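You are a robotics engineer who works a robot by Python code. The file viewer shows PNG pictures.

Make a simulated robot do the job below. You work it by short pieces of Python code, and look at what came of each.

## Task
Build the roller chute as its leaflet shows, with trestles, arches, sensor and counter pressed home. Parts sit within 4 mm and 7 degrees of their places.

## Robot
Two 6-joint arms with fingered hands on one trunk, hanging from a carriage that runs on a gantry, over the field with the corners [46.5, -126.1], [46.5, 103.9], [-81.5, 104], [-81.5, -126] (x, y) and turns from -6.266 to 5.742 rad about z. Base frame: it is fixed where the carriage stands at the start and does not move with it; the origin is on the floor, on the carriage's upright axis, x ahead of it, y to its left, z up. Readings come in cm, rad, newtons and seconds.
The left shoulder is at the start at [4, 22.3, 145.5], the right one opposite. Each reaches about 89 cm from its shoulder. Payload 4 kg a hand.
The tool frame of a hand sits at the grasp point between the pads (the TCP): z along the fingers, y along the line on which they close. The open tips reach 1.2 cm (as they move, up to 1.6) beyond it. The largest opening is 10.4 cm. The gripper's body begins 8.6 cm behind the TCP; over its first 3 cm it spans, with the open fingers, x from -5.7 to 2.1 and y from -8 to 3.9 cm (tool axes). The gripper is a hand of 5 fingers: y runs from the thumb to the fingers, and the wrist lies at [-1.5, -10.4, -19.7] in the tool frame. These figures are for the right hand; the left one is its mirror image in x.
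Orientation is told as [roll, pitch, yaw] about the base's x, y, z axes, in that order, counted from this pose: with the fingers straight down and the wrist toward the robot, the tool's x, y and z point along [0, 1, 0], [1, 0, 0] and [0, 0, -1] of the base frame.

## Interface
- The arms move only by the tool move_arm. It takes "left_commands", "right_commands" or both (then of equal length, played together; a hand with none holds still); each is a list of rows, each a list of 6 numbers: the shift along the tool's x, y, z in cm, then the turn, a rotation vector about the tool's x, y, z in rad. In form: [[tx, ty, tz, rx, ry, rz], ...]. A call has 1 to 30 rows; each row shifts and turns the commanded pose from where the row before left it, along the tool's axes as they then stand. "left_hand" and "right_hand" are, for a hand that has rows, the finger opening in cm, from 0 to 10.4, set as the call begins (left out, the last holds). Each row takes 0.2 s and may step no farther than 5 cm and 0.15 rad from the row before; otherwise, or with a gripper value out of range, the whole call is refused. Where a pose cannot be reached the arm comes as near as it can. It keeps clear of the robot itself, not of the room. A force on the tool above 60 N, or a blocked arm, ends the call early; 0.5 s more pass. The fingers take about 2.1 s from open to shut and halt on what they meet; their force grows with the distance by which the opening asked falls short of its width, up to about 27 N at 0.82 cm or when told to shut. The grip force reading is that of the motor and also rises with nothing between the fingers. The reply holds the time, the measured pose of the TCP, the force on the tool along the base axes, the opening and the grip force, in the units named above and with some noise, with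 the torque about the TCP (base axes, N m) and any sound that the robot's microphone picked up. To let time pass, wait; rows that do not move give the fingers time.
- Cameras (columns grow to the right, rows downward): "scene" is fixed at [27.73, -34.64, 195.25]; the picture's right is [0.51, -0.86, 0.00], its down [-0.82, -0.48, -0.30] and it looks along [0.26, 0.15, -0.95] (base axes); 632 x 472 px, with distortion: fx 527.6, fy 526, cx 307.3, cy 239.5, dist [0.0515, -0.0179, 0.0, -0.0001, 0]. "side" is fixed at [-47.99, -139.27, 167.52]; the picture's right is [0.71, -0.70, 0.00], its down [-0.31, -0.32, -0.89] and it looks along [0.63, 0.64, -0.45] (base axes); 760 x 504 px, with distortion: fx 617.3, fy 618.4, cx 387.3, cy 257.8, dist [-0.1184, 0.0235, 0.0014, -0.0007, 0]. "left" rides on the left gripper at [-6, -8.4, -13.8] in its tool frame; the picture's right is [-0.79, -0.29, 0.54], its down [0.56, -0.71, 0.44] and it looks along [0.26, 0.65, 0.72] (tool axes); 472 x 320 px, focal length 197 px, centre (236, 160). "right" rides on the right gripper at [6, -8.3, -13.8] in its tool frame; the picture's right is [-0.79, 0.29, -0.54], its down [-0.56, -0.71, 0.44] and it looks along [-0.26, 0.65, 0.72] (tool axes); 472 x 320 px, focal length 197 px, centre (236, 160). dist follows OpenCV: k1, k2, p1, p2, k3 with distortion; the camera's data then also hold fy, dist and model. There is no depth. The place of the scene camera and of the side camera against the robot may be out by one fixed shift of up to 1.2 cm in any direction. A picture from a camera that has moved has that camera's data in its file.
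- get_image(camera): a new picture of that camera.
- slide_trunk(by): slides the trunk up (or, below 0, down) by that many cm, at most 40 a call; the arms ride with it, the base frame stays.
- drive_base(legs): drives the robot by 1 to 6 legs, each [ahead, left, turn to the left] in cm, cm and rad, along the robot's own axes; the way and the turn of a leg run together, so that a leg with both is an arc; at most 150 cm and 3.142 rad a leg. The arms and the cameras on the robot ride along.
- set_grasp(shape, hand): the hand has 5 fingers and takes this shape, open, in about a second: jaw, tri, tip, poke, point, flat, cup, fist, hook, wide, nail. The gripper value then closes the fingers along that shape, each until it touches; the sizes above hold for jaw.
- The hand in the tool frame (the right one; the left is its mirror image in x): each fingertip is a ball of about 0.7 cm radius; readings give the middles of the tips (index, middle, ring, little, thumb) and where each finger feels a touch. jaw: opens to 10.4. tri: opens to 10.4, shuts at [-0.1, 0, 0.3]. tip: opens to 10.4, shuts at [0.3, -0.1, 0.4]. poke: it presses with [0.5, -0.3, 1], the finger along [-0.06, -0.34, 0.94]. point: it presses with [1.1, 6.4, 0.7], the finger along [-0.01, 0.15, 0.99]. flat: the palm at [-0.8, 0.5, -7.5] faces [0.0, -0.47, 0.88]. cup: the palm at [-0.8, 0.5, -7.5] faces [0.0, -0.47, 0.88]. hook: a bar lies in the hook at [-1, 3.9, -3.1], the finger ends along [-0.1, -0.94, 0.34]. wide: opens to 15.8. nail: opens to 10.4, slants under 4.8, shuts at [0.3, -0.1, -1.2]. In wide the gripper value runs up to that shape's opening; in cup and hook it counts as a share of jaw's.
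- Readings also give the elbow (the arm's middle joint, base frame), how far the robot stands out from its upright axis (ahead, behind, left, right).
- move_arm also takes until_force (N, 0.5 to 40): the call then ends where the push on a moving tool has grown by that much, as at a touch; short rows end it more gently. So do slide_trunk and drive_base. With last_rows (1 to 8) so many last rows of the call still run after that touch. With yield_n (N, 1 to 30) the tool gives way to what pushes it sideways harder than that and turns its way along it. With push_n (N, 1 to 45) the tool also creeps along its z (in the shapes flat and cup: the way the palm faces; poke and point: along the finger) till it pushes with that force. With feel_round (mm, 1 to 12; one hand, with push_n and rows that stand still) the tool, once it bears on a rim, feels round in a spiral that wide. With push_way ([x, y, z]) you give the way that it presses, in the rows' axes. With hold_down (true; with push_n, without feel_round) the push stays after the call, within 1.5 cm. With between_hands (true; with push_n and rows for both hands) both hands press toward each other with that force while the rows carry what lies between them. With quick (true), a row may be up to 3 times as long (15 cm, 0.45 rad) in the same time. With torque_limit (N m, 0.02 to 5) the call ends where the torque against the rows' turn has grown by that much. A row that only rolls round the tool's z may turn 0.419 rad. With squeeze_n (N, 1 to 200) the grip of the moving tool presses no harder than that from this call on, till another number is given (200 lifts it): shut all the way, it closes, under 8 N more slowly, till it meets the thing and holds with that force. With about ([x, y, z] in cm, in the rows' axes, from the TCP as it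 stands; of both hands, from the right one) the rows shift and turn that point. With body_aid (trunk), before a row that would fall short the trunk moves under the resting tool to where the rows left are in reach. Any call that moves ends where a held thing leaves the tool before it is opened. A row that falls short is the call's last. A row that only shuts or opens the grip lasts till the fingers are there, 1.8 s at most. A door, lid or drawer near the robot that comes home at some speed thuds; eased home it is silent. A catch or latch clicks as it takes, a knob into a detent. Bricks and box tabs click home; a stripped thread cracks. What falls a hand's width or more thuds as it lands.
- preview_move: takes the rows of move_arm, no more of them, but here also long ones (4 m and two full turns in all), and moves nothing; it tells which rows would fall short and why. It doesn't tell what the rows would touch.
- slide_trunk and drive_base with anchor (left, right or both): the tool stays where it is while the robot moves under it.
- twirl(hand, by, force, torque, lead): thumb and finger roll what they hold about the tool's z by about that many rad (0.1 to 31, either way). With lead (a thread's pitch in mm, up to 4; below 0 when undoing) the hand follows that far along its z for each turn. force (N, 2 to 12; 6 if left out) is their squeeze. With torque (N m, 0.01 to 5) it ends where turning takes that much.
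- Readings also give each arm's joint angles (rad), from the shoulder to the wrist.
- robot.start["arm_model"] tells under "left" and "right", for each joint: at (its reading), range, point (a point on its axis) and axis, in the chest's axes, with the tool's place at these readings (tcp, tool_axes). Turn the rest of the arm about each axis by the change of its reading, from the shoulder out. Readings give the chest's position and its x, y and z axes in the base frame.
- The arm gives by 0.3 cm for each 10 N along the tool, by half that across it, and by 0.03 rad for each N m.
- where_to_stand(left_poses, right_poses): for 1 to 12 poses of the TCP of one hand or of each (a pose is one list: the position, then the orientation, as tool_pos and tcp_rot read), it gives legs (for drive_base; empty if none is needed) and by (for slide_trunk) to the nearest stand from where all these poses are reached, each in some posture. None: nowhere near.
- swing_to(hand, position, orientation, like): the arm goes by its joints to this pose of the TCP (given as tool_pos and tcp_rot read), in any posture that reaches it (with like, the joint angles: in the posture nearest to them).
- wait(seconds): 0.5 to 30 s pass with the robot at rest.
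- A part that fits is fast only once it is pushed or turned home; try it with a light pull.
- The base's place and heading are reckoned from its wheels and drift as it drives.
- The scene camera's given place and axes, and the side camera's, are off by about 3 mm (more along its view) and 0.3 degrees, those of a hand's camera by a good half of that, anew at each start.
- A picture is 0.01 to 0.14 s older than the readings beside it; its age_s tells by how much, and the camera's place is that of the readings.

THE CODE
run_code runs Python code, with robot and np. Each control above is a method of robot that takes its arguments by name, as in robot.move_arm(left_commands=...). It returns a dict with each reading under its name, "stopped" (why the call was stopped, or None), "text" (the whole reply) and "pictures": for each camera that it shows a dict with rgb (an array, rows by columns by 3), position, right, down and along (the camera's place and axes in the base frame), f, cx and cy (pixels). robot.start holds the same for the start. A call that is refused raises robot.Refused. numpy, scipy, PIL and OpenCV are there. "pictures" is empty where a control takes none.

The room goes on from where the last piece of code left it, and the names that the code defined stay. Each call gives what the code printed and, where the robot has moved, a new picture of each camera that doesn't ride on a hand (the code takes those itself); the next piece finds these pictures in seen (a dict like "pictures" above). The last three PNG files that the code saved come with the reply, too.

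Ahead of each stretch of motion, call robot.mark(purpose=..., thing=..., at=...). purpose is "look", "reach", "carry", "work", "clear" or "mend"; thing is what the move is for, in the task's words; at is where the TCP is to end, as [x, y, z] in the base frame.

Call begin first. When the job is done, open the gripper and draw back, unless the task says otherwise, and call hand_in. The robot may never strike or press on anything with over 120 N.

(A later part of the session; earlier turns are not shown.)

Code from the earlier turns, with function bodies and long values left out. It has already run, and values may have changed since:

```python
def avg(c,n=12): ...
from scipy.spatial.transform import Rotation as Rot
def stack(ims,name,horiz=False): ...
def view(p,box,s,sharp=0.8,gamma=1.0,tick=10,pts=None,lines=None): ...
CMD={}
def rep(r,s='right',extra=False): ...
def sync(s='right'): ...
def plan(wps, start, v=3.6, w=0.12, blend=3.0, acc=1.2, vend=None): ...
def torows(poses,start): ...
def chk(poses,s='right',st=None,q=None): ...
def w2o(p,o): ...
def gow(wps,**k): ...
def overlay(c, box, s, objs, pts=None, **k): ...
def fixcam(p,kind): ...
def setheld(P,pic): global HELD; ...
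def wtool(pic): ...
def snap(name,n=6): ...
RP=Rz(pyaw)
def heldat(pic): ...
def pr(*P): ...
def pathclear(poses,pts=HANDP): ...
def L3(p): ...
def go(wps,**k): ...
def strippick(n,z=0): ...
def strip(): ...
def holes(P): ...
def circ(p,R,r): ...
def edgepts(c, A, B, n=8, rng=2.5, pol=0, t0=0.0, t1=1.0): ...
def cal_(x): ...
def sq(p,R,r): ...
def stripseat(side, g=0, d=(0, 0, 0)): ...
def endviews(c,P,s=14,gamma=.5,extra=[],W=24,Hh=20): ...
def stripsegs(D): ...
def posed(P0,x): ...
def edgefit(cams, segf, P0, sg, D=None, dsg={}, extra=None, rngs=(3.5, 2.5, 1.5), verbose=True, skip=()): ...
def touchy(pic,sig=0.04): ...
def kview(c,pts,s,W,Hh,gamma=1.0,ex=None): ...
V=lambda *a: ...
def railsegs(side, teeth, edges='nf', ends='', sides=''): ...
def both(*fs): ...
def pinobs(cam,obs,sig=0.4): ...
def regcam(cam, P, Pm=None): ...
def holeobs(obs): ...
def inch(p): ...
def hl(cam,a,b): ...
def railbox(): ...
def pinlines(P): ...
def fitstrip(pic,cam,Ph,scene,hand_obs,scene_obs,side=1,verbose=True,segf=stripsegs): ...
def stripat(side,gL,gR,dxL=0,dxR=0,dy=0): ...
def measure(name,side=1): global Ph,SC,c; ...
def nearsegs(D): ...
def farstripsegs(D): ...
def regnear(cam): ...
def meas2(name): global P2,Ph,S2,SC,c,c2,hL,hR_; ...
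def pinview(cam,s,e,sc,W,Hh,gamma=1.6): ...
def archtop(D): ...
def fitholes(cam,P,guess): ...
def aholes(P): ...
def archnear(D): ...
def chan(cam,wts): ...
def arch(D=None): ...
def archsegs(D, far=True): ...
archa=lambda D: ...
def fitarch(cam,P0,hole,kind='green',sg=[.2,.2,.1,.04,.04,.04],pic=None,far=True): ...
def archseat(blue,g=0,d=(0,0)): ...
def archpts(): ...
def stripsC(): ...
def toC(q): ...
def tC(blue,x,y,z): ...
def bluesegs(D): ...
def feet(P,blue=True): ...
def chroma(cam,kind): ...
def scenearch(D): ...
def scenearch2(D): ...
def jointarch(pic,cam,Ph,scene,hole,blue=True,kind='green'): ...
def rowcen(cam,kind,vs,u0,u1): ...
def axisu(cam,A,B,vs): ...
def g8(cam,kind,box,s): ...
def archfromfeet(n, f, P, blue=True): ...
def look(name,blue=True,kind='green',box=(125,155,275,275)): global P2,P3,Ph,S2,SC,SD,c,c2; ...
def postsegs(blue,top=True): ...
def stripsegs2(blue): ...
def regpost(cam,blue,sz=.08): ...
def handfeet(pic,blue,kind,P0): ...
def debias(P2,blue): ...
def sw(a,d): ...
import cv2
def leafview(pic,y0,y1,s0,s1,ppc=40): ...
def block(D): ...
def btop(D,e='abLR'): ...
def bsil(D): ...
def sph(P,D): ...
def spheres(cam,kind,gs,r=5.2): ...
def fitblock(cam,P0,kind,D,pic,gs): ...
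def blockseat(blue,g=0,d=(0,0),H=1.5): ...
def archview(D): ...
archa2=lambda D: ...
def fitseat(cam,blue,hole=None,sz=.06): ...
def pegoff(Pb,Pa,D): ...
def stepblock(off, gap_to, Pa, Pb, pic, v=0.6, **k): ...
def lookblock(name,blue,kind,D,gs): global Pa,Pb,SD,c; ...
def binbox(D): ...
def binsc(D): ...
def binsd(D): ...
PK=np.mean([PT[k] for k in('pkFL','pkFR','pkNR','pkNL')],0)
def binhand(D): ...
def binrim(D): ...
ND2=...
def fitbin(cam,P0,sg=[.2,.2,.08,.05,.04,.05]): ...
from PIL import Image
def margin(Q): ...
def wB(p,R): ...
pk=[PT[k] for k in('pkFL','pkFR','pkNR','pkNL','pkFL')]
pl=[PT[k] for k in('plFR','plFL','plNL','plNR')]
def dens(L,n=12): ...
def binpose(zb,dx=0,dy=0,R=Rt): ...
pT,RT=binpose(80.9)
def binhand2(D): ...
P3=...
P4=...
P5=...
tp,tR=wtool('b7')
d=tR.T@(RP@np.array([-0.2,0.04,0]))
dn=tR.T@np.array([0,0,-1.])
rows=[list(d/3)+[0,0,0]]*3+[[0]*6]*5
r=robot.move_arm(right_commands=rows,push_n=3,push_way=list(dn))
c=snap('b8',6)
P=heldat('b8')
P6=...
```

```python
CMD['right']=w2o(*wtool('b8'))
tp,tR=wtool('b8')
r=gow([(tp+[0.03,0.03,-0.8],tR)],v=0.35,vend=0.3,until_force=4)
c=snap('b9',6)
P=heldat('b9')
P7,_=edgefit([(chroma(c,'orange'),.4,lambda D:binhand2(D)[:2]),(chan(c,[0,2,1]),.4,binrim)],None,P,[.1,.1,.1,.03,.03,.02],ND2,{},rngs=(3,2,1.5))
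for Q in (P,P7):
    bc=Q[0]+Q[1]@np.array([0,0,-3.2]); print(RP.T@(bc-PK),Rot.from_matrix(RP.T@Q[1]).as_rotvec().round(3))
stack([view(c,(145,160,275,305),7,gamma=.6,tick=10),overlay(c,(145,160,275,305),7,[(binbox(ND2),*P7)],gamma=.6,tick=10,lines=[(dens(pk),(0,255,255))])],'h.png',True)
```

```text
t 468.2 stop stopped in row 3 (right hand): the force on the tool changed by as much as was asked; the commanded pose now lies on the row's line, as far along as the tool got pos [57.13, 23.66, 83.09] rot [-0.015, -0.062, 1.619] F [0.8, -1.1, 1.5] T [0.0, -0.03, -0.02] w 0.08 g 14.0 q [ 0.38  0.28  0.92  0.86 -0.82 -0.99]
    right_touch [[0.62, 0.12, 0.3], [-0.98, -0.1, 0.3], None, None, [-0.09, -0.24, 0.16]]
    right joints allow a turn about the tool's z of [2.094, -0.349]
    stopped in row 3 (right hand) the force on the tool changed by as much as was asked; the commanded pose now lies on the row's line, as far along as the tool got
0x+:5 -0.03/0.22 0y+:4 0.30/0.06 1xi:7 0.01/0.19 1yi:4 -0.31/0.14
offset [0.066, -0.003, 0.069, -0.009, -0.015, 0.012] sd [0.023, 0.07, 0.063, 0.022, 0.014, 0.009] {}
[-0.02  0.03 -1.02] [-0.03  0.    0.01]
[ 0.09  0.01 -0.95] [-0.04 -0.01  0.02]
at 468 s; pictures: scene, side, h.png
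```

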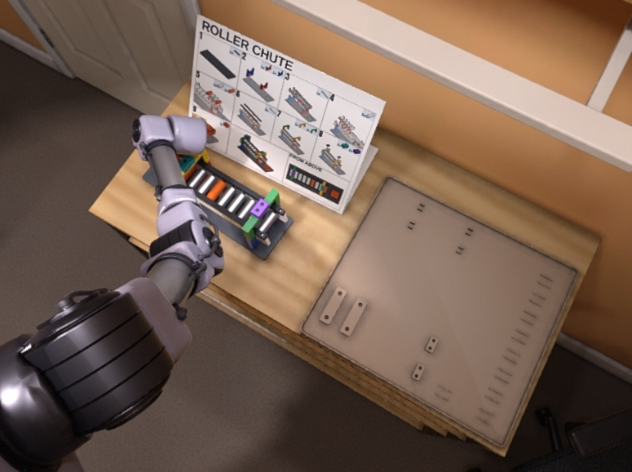

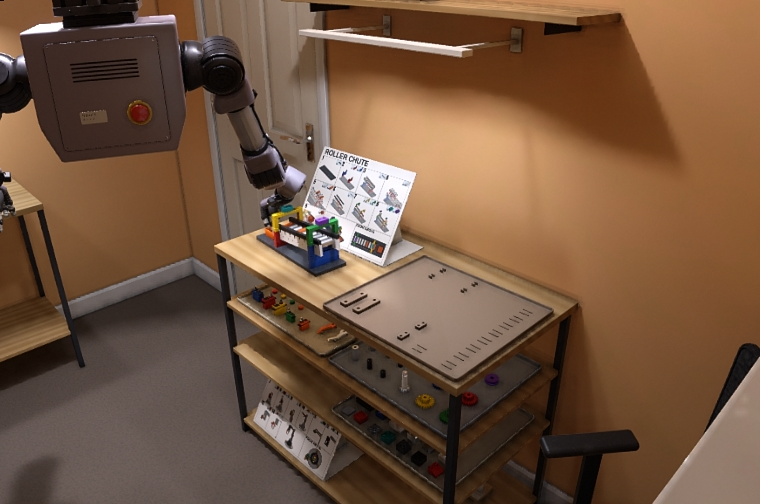

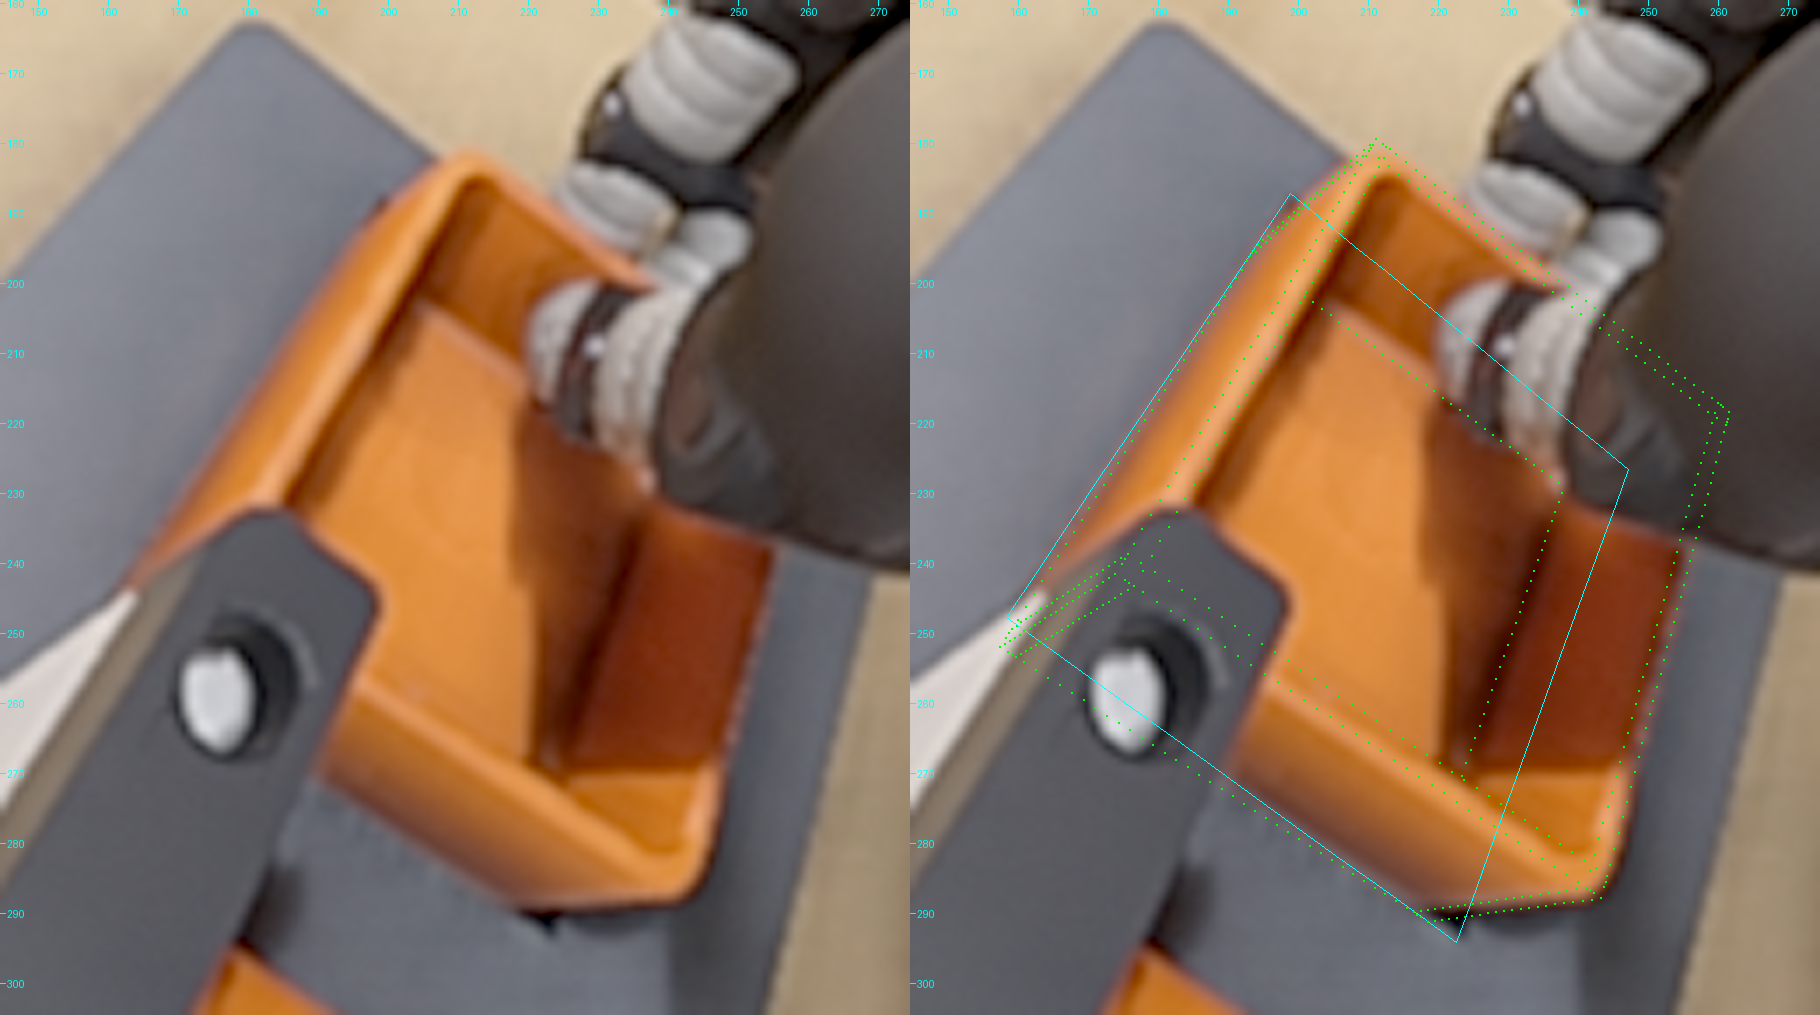

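```python
CMD['right']=w2o(*wtool('b9'))
p0,R0_=CMD['right']
best=[]
for xy in [(33,8),(35,12),(36,16),(38,10),(34,20),(30,14)]:
  for yaw in (0.7,0.9,1.1,1.3):
    for z in (101,105):
      W=[(p0+[0,0.1,3.6],R0_),(p0+[0,1.0,13],R0_),(np.array([50,23,100.5]),[0,-0.03,(1.62*2+yaw)/3]),(np.array([*xy,z]),[0,0,yaw])]
      PB=plan(W,CMD['right'],w=.14,v=3.4,blend=4); Q,e=chk(PB)
      if e<.3: best.append((round(margin(Q),2),xy,yaw,z,len(PB),Q[-1].round(2),pathclear(PB[3:])))
for b in sorted(best,key=lambda b:-b[0])[:14]: print(b)
```

```text
(np.float64(0.2), (38, 10), 1.1, 101, 14, array([-0.35, -0.14,  2.3 , -0.08, -1.3 , -0.09]), ((5.5, 'yarch'), np.float64(10.3)))
(np.float64(0.18), (35, 12), 1.3, 101, 14, array([-0.32, -0.22,  2.3 , -0.01, -1.36, -0.34]), ((5.6, 'yarch'), np.float64(10.5)))
(np.float64(0.18), (38, 10), 1.3, 101, 14, array([-0.35, -0.01,  2.32,  0.12, -1.34, -0.19]), ((5.5, 'yarch'), np.float64(10.3)))
(np.float64(0.16), (36, 16), 1.3, 101, 13, array([-0.19, -0.24,  2.2 , -0.05, -1.37, -0.33]), ((5.6, 'yarch'), np.float64(10.6)))
(np.float64(0.15), (38, 10), 0.9, 101, 14, array([-0.34, -0.25,  2.27, -0.27, -1.26,  0.03]), ((5.5, 'yarch'), np.float64(10.3)))
(np.float64(0.12), (36, 16), 1.3, 105, 13, array([-0.14, -0.28,  2.29, -0.08, -1.52, -0.35]), ((5.7, 'yarch'), np.float64(10.7)))
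(np.float64(0.11), (38, 10), 0.9, 105, 14, array([-0.29, -0.29,  2.37, -0.3 , -1.41, -0.03]), ((5.5, 'yarch'), np.float64(10.4)))
(np.float64(0.1), (33, 8), 1.3, 101, 15, array([-0.46, -0.26,  2.4 , -0.  , -1.32, -0.39]), ((5.7, 'yarch'), np.float64(10.6)))
(np.float64(0.1), (35, 12), 1.3, 105, 14, array([-0.26, -0.26,  2.4 , -0.05, -1.51, -0.36]), ((5.7, 'yarch'), np.float64(10.6)))
(np.float64(0.1), (38, 10), 1.1, 105, 14, array([-0.3 , -0.16,  2.4 , -0.09, -1.46, -0.12]), ((5.5, 'yarch'), np.float64(10.4)))
(np.float64(0.08), (38, 10), 1.3, 105, 14, array([-0.3 , -0.01,  2.42,  0.12, -1.49, -0.18]), ((5.5, 'yarch'), np.float64(10.4)))
(np.float64(0.06), (35, 12), 1.1, 101, 14, array([-0.33, -0.34,  2.28, -0.2 , -1.28, -0.23]), ((5.6, 'yarch'), np.float64(10.5)))
(np.float64(0.06), (36, 16), 1.1, 101, 13, array([-0.21, -0.34,  2.17, -0.23, -1.3 , -0.2 ]), ((5.6, 'yarch'), np.float64(10.6)))
(np.float64(0.05), (38, 10), 0.7, 101, 14, array([-0.33, -0.35,  2.23, -0.46, -1.22,  0.18]), ((5.5, 'yarch'), np.float64(10.3)))
at 468 s; pictures: none, as the robot has not moved
```

```python
up=p0+np.array([0,1.0,13])
robot.mark(purpose='clear',thing='orange bin',at=L3(up))
p1=p0+np.array([0,0.05,0.15])
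poses=[(p0,R0_)]*2+[(p1,R0_)]+plan([(p0+[0,0.15,3.6],R0_),(up,R0_)],(p1,R0_),v=3.0,acc=0.7,vend=1.0,blend=2)+[(up,R0_)]
r=robot.move_arm(right_commands=torows(poses,CMD['right']),right_hand=2.0); rep(r)
if r['stopped']: sync()
else: CMD['right']=poses[-1]
c=snap('b10',6)
Pseat=(np.array([PK[0],PK[1],83.62]),RP)
stack([view(c,(80,190,230,320),7,gamma=.7,tick=10),overlay(c,(80,190,230,320),7,[(binbox(ND2),*Pseat)],gamma=.7,tick=10,lines=[(dens(pk),(0,255,255)),(dens([pl[0]*.3+pl[1]*.7,pl[1],pl[2],pl[3]*.3+pl[2]*.7]),(255,0,255))])],'h.png',True)
```

```text
t 471.9 stop None pos [56.84, 24.56, 96.05] rot [-0.017, -0.062, 1.618] F [0.1, -1.3, 0.0] T [-0.04, 0.01, -0.04] w 1.84 g 0.0 q [ 0.28  0.34  1.45  0.71 -1.13 -0.62]
    right joints allow a turn about the tool's z of [2.967, -1.222]
at 472 s; pictures: scene, side
```

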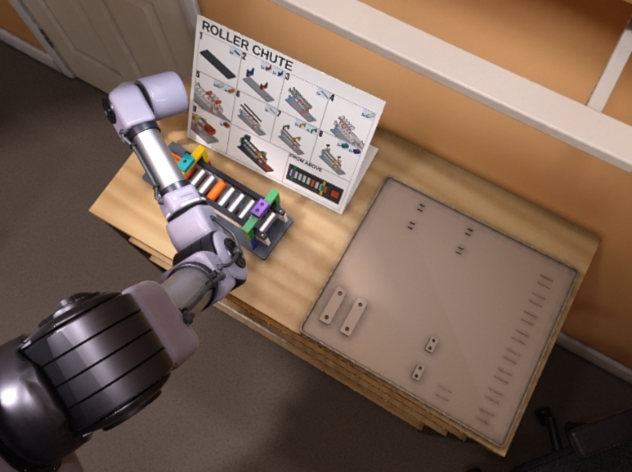

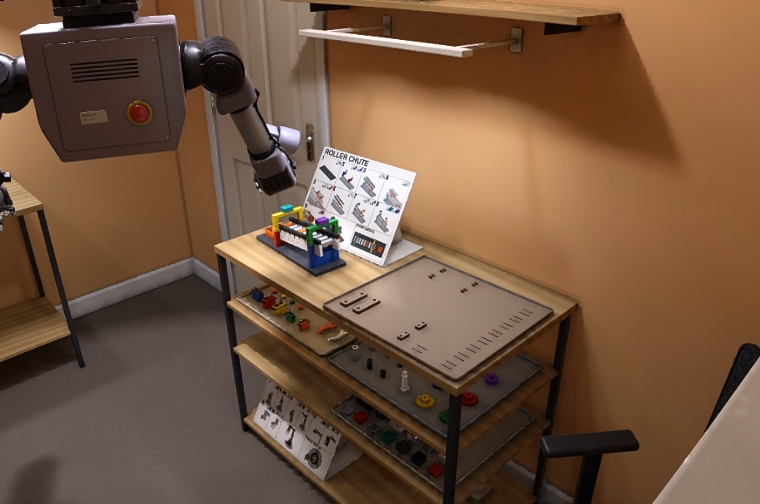

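```python
stack([view(c,(90,190,220,320),7,gamma=.7,tick=10),overlay(c,(90,190,220,320),7,[(binbox(ND2),*Pseat)],gamma=.7,tick=10,lines=[(dens(pk),(0,255,255)),(dens([pl[0]*.3+pl[1]*.7,pl[1],pl[2],pl[3]*.3+pl[2]*.7]),(255,0,255))])],'binseat.png',True)
```

```text
at 472 s; pictures: binseat.png
```

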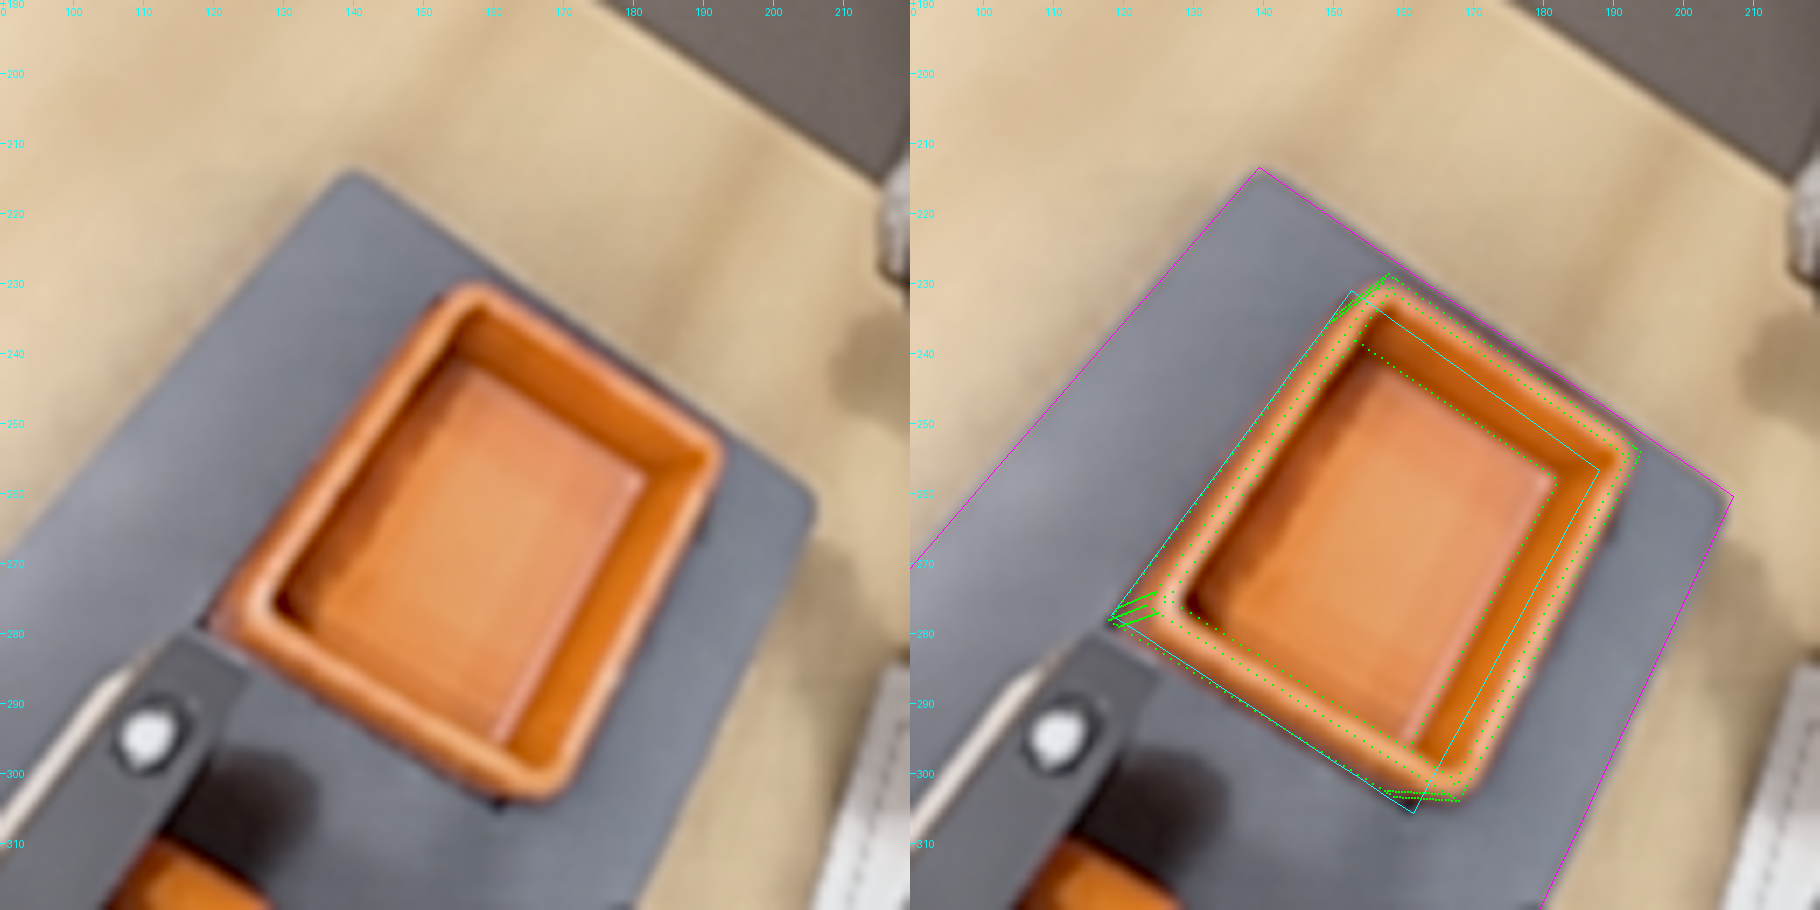

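```python
end=np.array([36,12,102.5])
robot.mark(purpose='clear',thing='roller chute',at=L3(end))
W=[(np.array([50,23.5,101.]),[0,-0.03,1.48]),(end,[0,0,1.15])]
PB=plan(W,CMD['right'],w=.14,v=3.4,blend=4); Q,e=chk(PB); print(e,margin(Q),pathclear(PB))
assert e<.3
r=go(W,hand=5.0,w=.14,v=3.4,blend=4,hold=2)
c=snap('fin',8)
sc=fixcam(avg('scene',10),'scene'); sd=fixcam(avg('side',10),'side')
stack([view(c,(0,0,472,320),3,gamma=.75,tick=0)],'f1.png')
stack([view(sc,(130,10,400,275),5,gamma=.8,tick=0)],'f2.png')
stack([view(sd,(245,185,375,285),10,gamma=.8,tick=0)],'f3.png')
```

```text
0.0007984856500469207 0.12768190807246294 ((8.1, 'yarch'), np.float64(13.1))
t 474.0 stop None pos [37.49, 13.36, 102.18] rot [-0.008, -0.004, 1.19] F [0.7, 0.4, -0.6] T [0.02, -0.01, -0.04] w 4.83 g 0.2 q [-0.25 -0.19  2.28 -0.08 -1.38 -0.21]
    right hand out of reach, approached as far as the arm can row 9 (row 9: the arm would meet the robot's body; short by 1.0 cm and 0.017 rad)
    right joints allow a turn about the tool's z of [0.0, -1.571]
   err mm [14.22 13.3  -2.62] mrad [ 1.27 -8.94 38.7 ]
at 474 s; pictures: scene, side, f1.png, f2.png, f3.png
```

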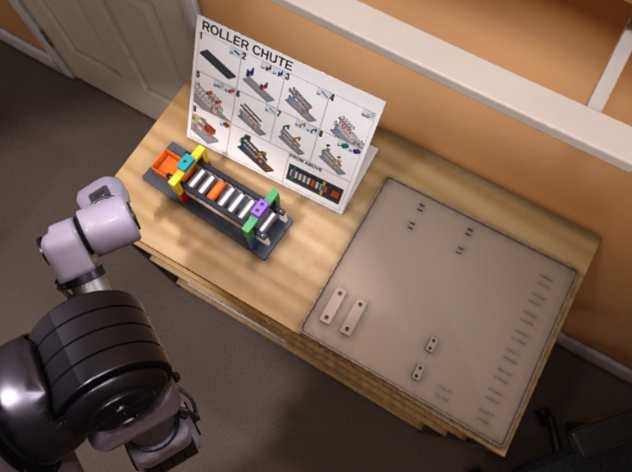

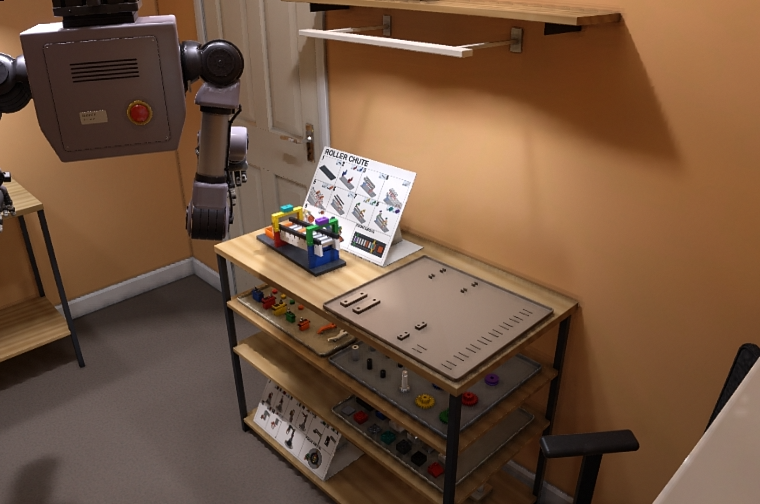

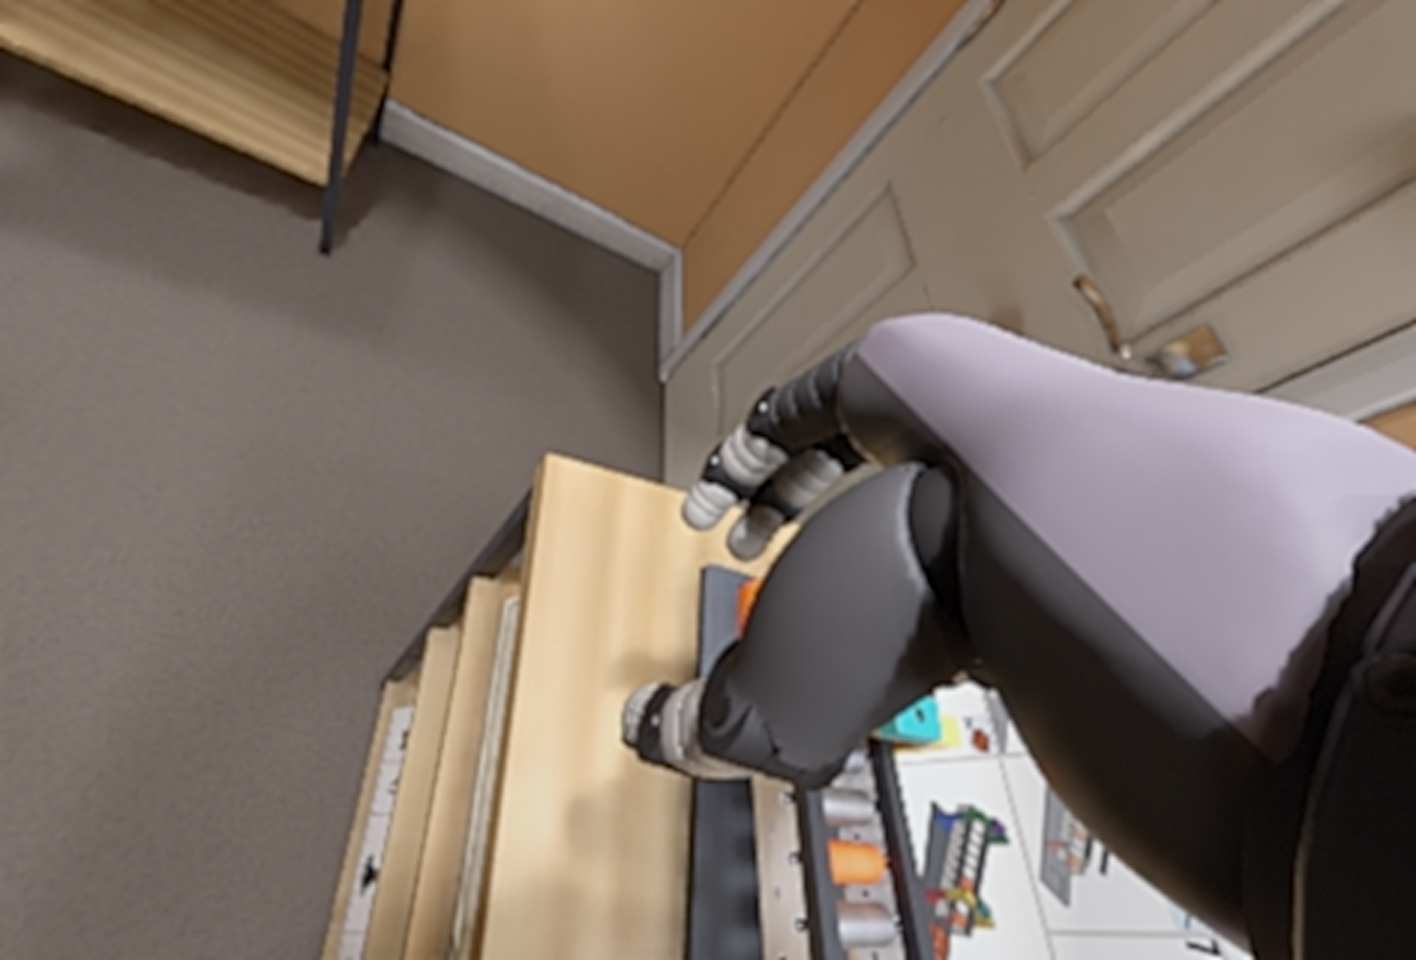

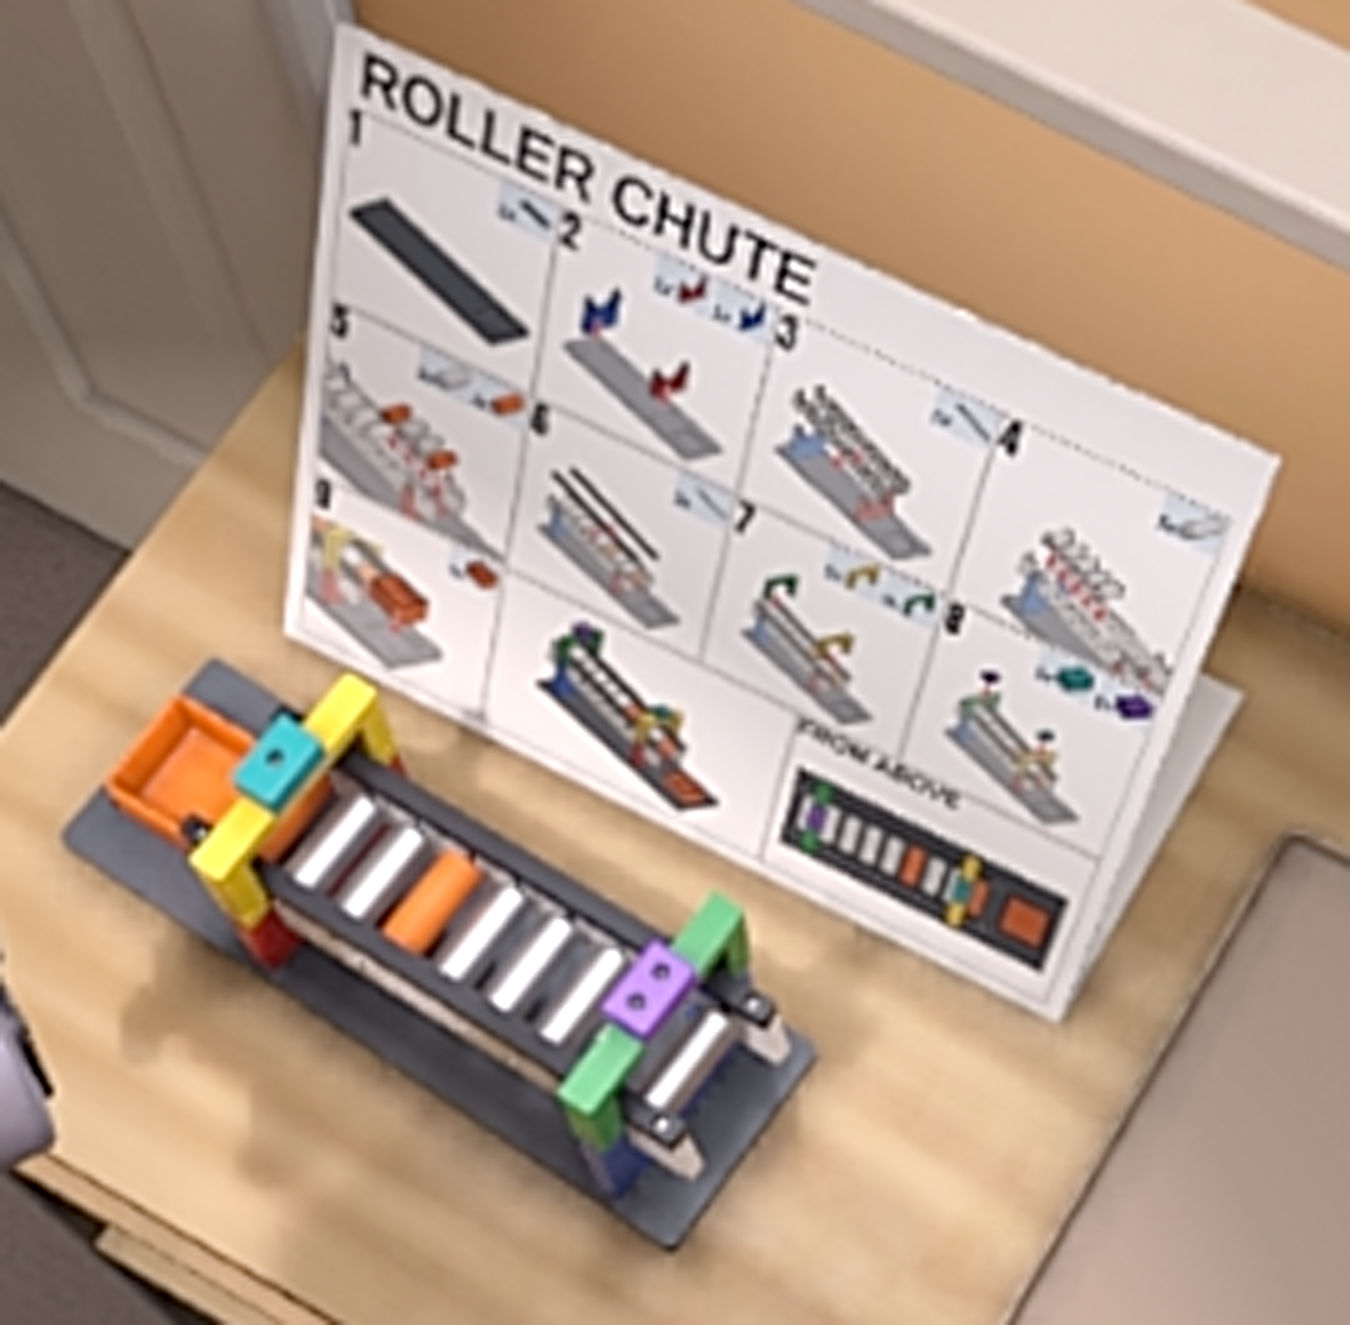

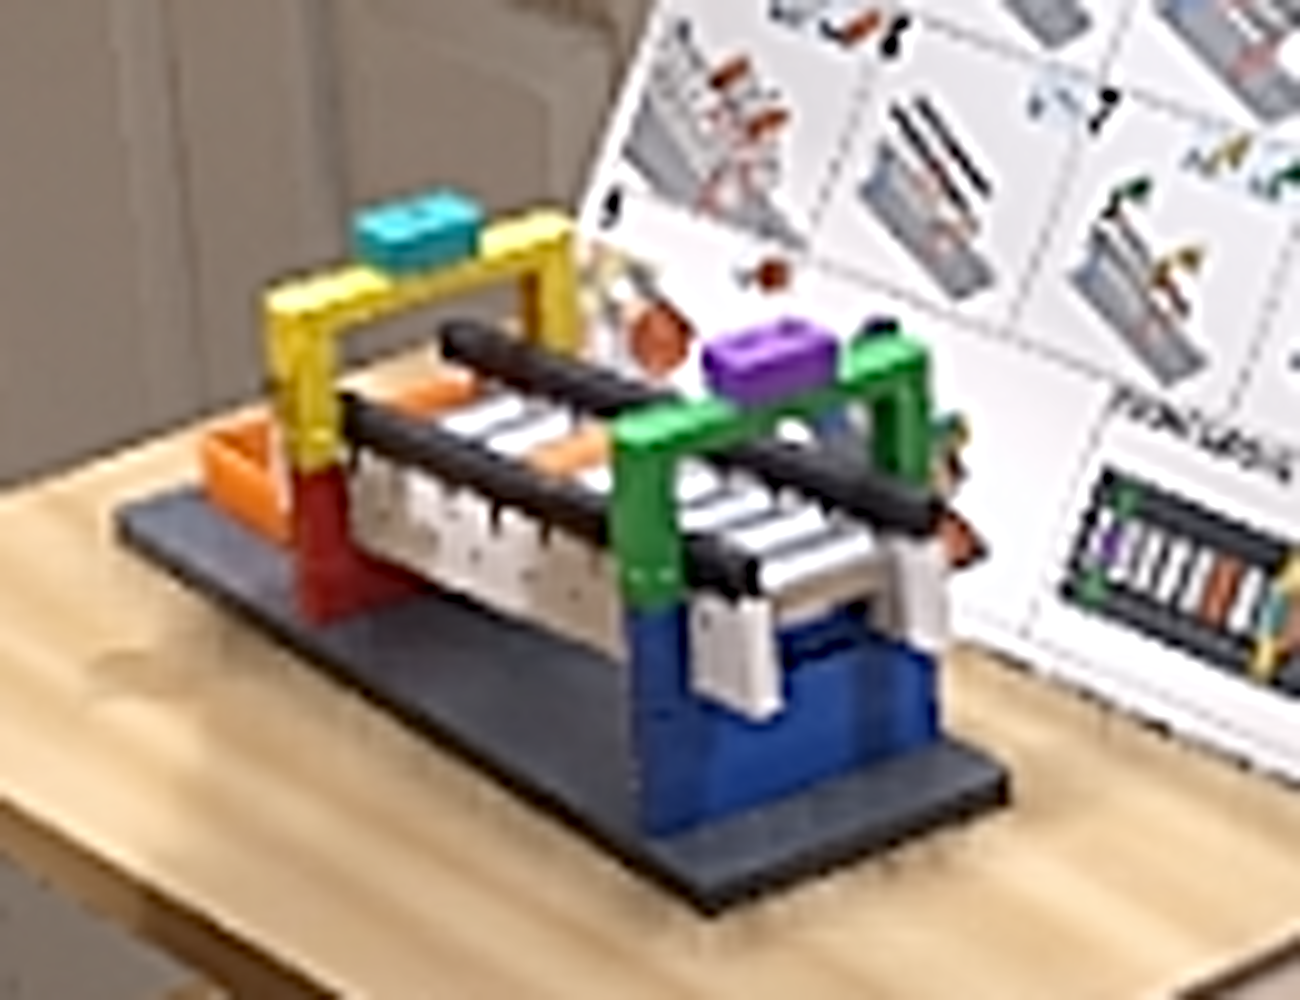

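```python
old=np.array(Image.open('sc.png').convert('RGB')).astype(np.float32)
new=np.array(Image.fromarray(np.clip(sc['rgb'],0,255).astype(np.uint8)).resize((1264,944),Image.LANCZOS)).astype(np.float32)
def sh(box):
    a=old[box[1]:box[3],box[0]:box[2]].mean(2); b=new[box[1]:box[3],box[0]:box[2]].mean(2)
    a=(a-a.mean())/a.std(); b=(b-b.mean())/b.std()
    W=np.eye(2,3,dtype=np.float32); cc,W=cv2.findTransformECC(a,b,W,cv2.MOTION_TRANSLATION); return (W[:,2]/2).round(2),round(cc,3)
for n,b in dict(teal=(355,300,420,350),rollers=(385,345,500,440),purple=(485,378,565,480),plate_end=(500,420,595,525),leaflet=(420,60,740,330)).items(): print(n,sh(b))
x=(270,270,610,530)
stack([Image.fromarray(old[x[1]:x[3],x[0]:x[2]].astype(np.uint8)).resize((850,650),Image.BICUBIC),Image.fromarray(new[x[1]:x[3],x[0]:x[2]].astype(np.uint8)).resize((850,650),Image.BICUBIC)],'cmp.png',True)
```

```text
teal (array([-0.02, -0.  ], dtype=float32), 0.992)
rollers (array([-0.01, -0.01], dtype=float32), 0.942)
purple (array([-0.  , -0.01], dtype=float32), 0.991)
plate_end (array([-0.04,  0.09], dtype=float32), 0.954)
leaflet (array([-0., -0.], dtype=float32), 1.0)
at 474 s; pictures: cmp.png
```

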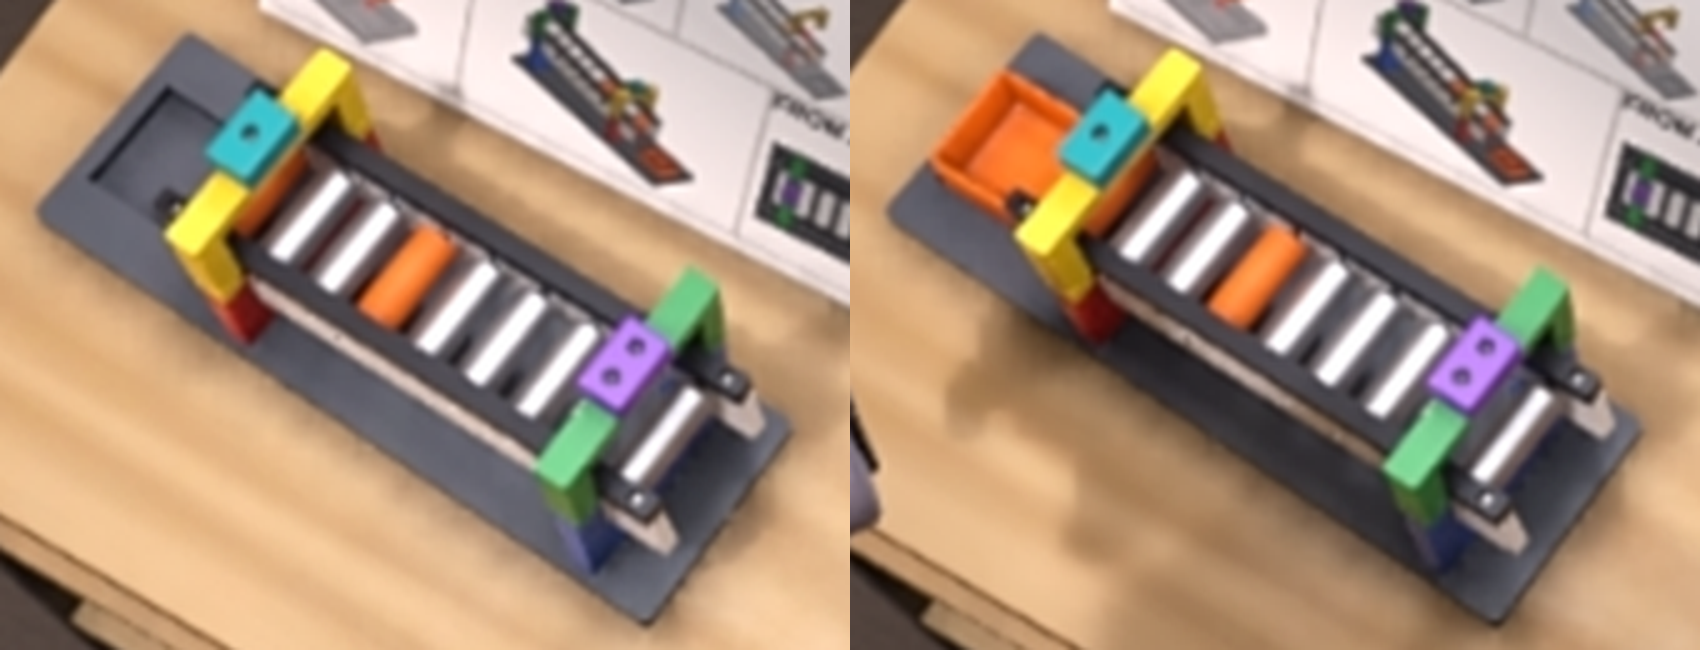

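Request:
hand_in()

```text
Handed in.
```

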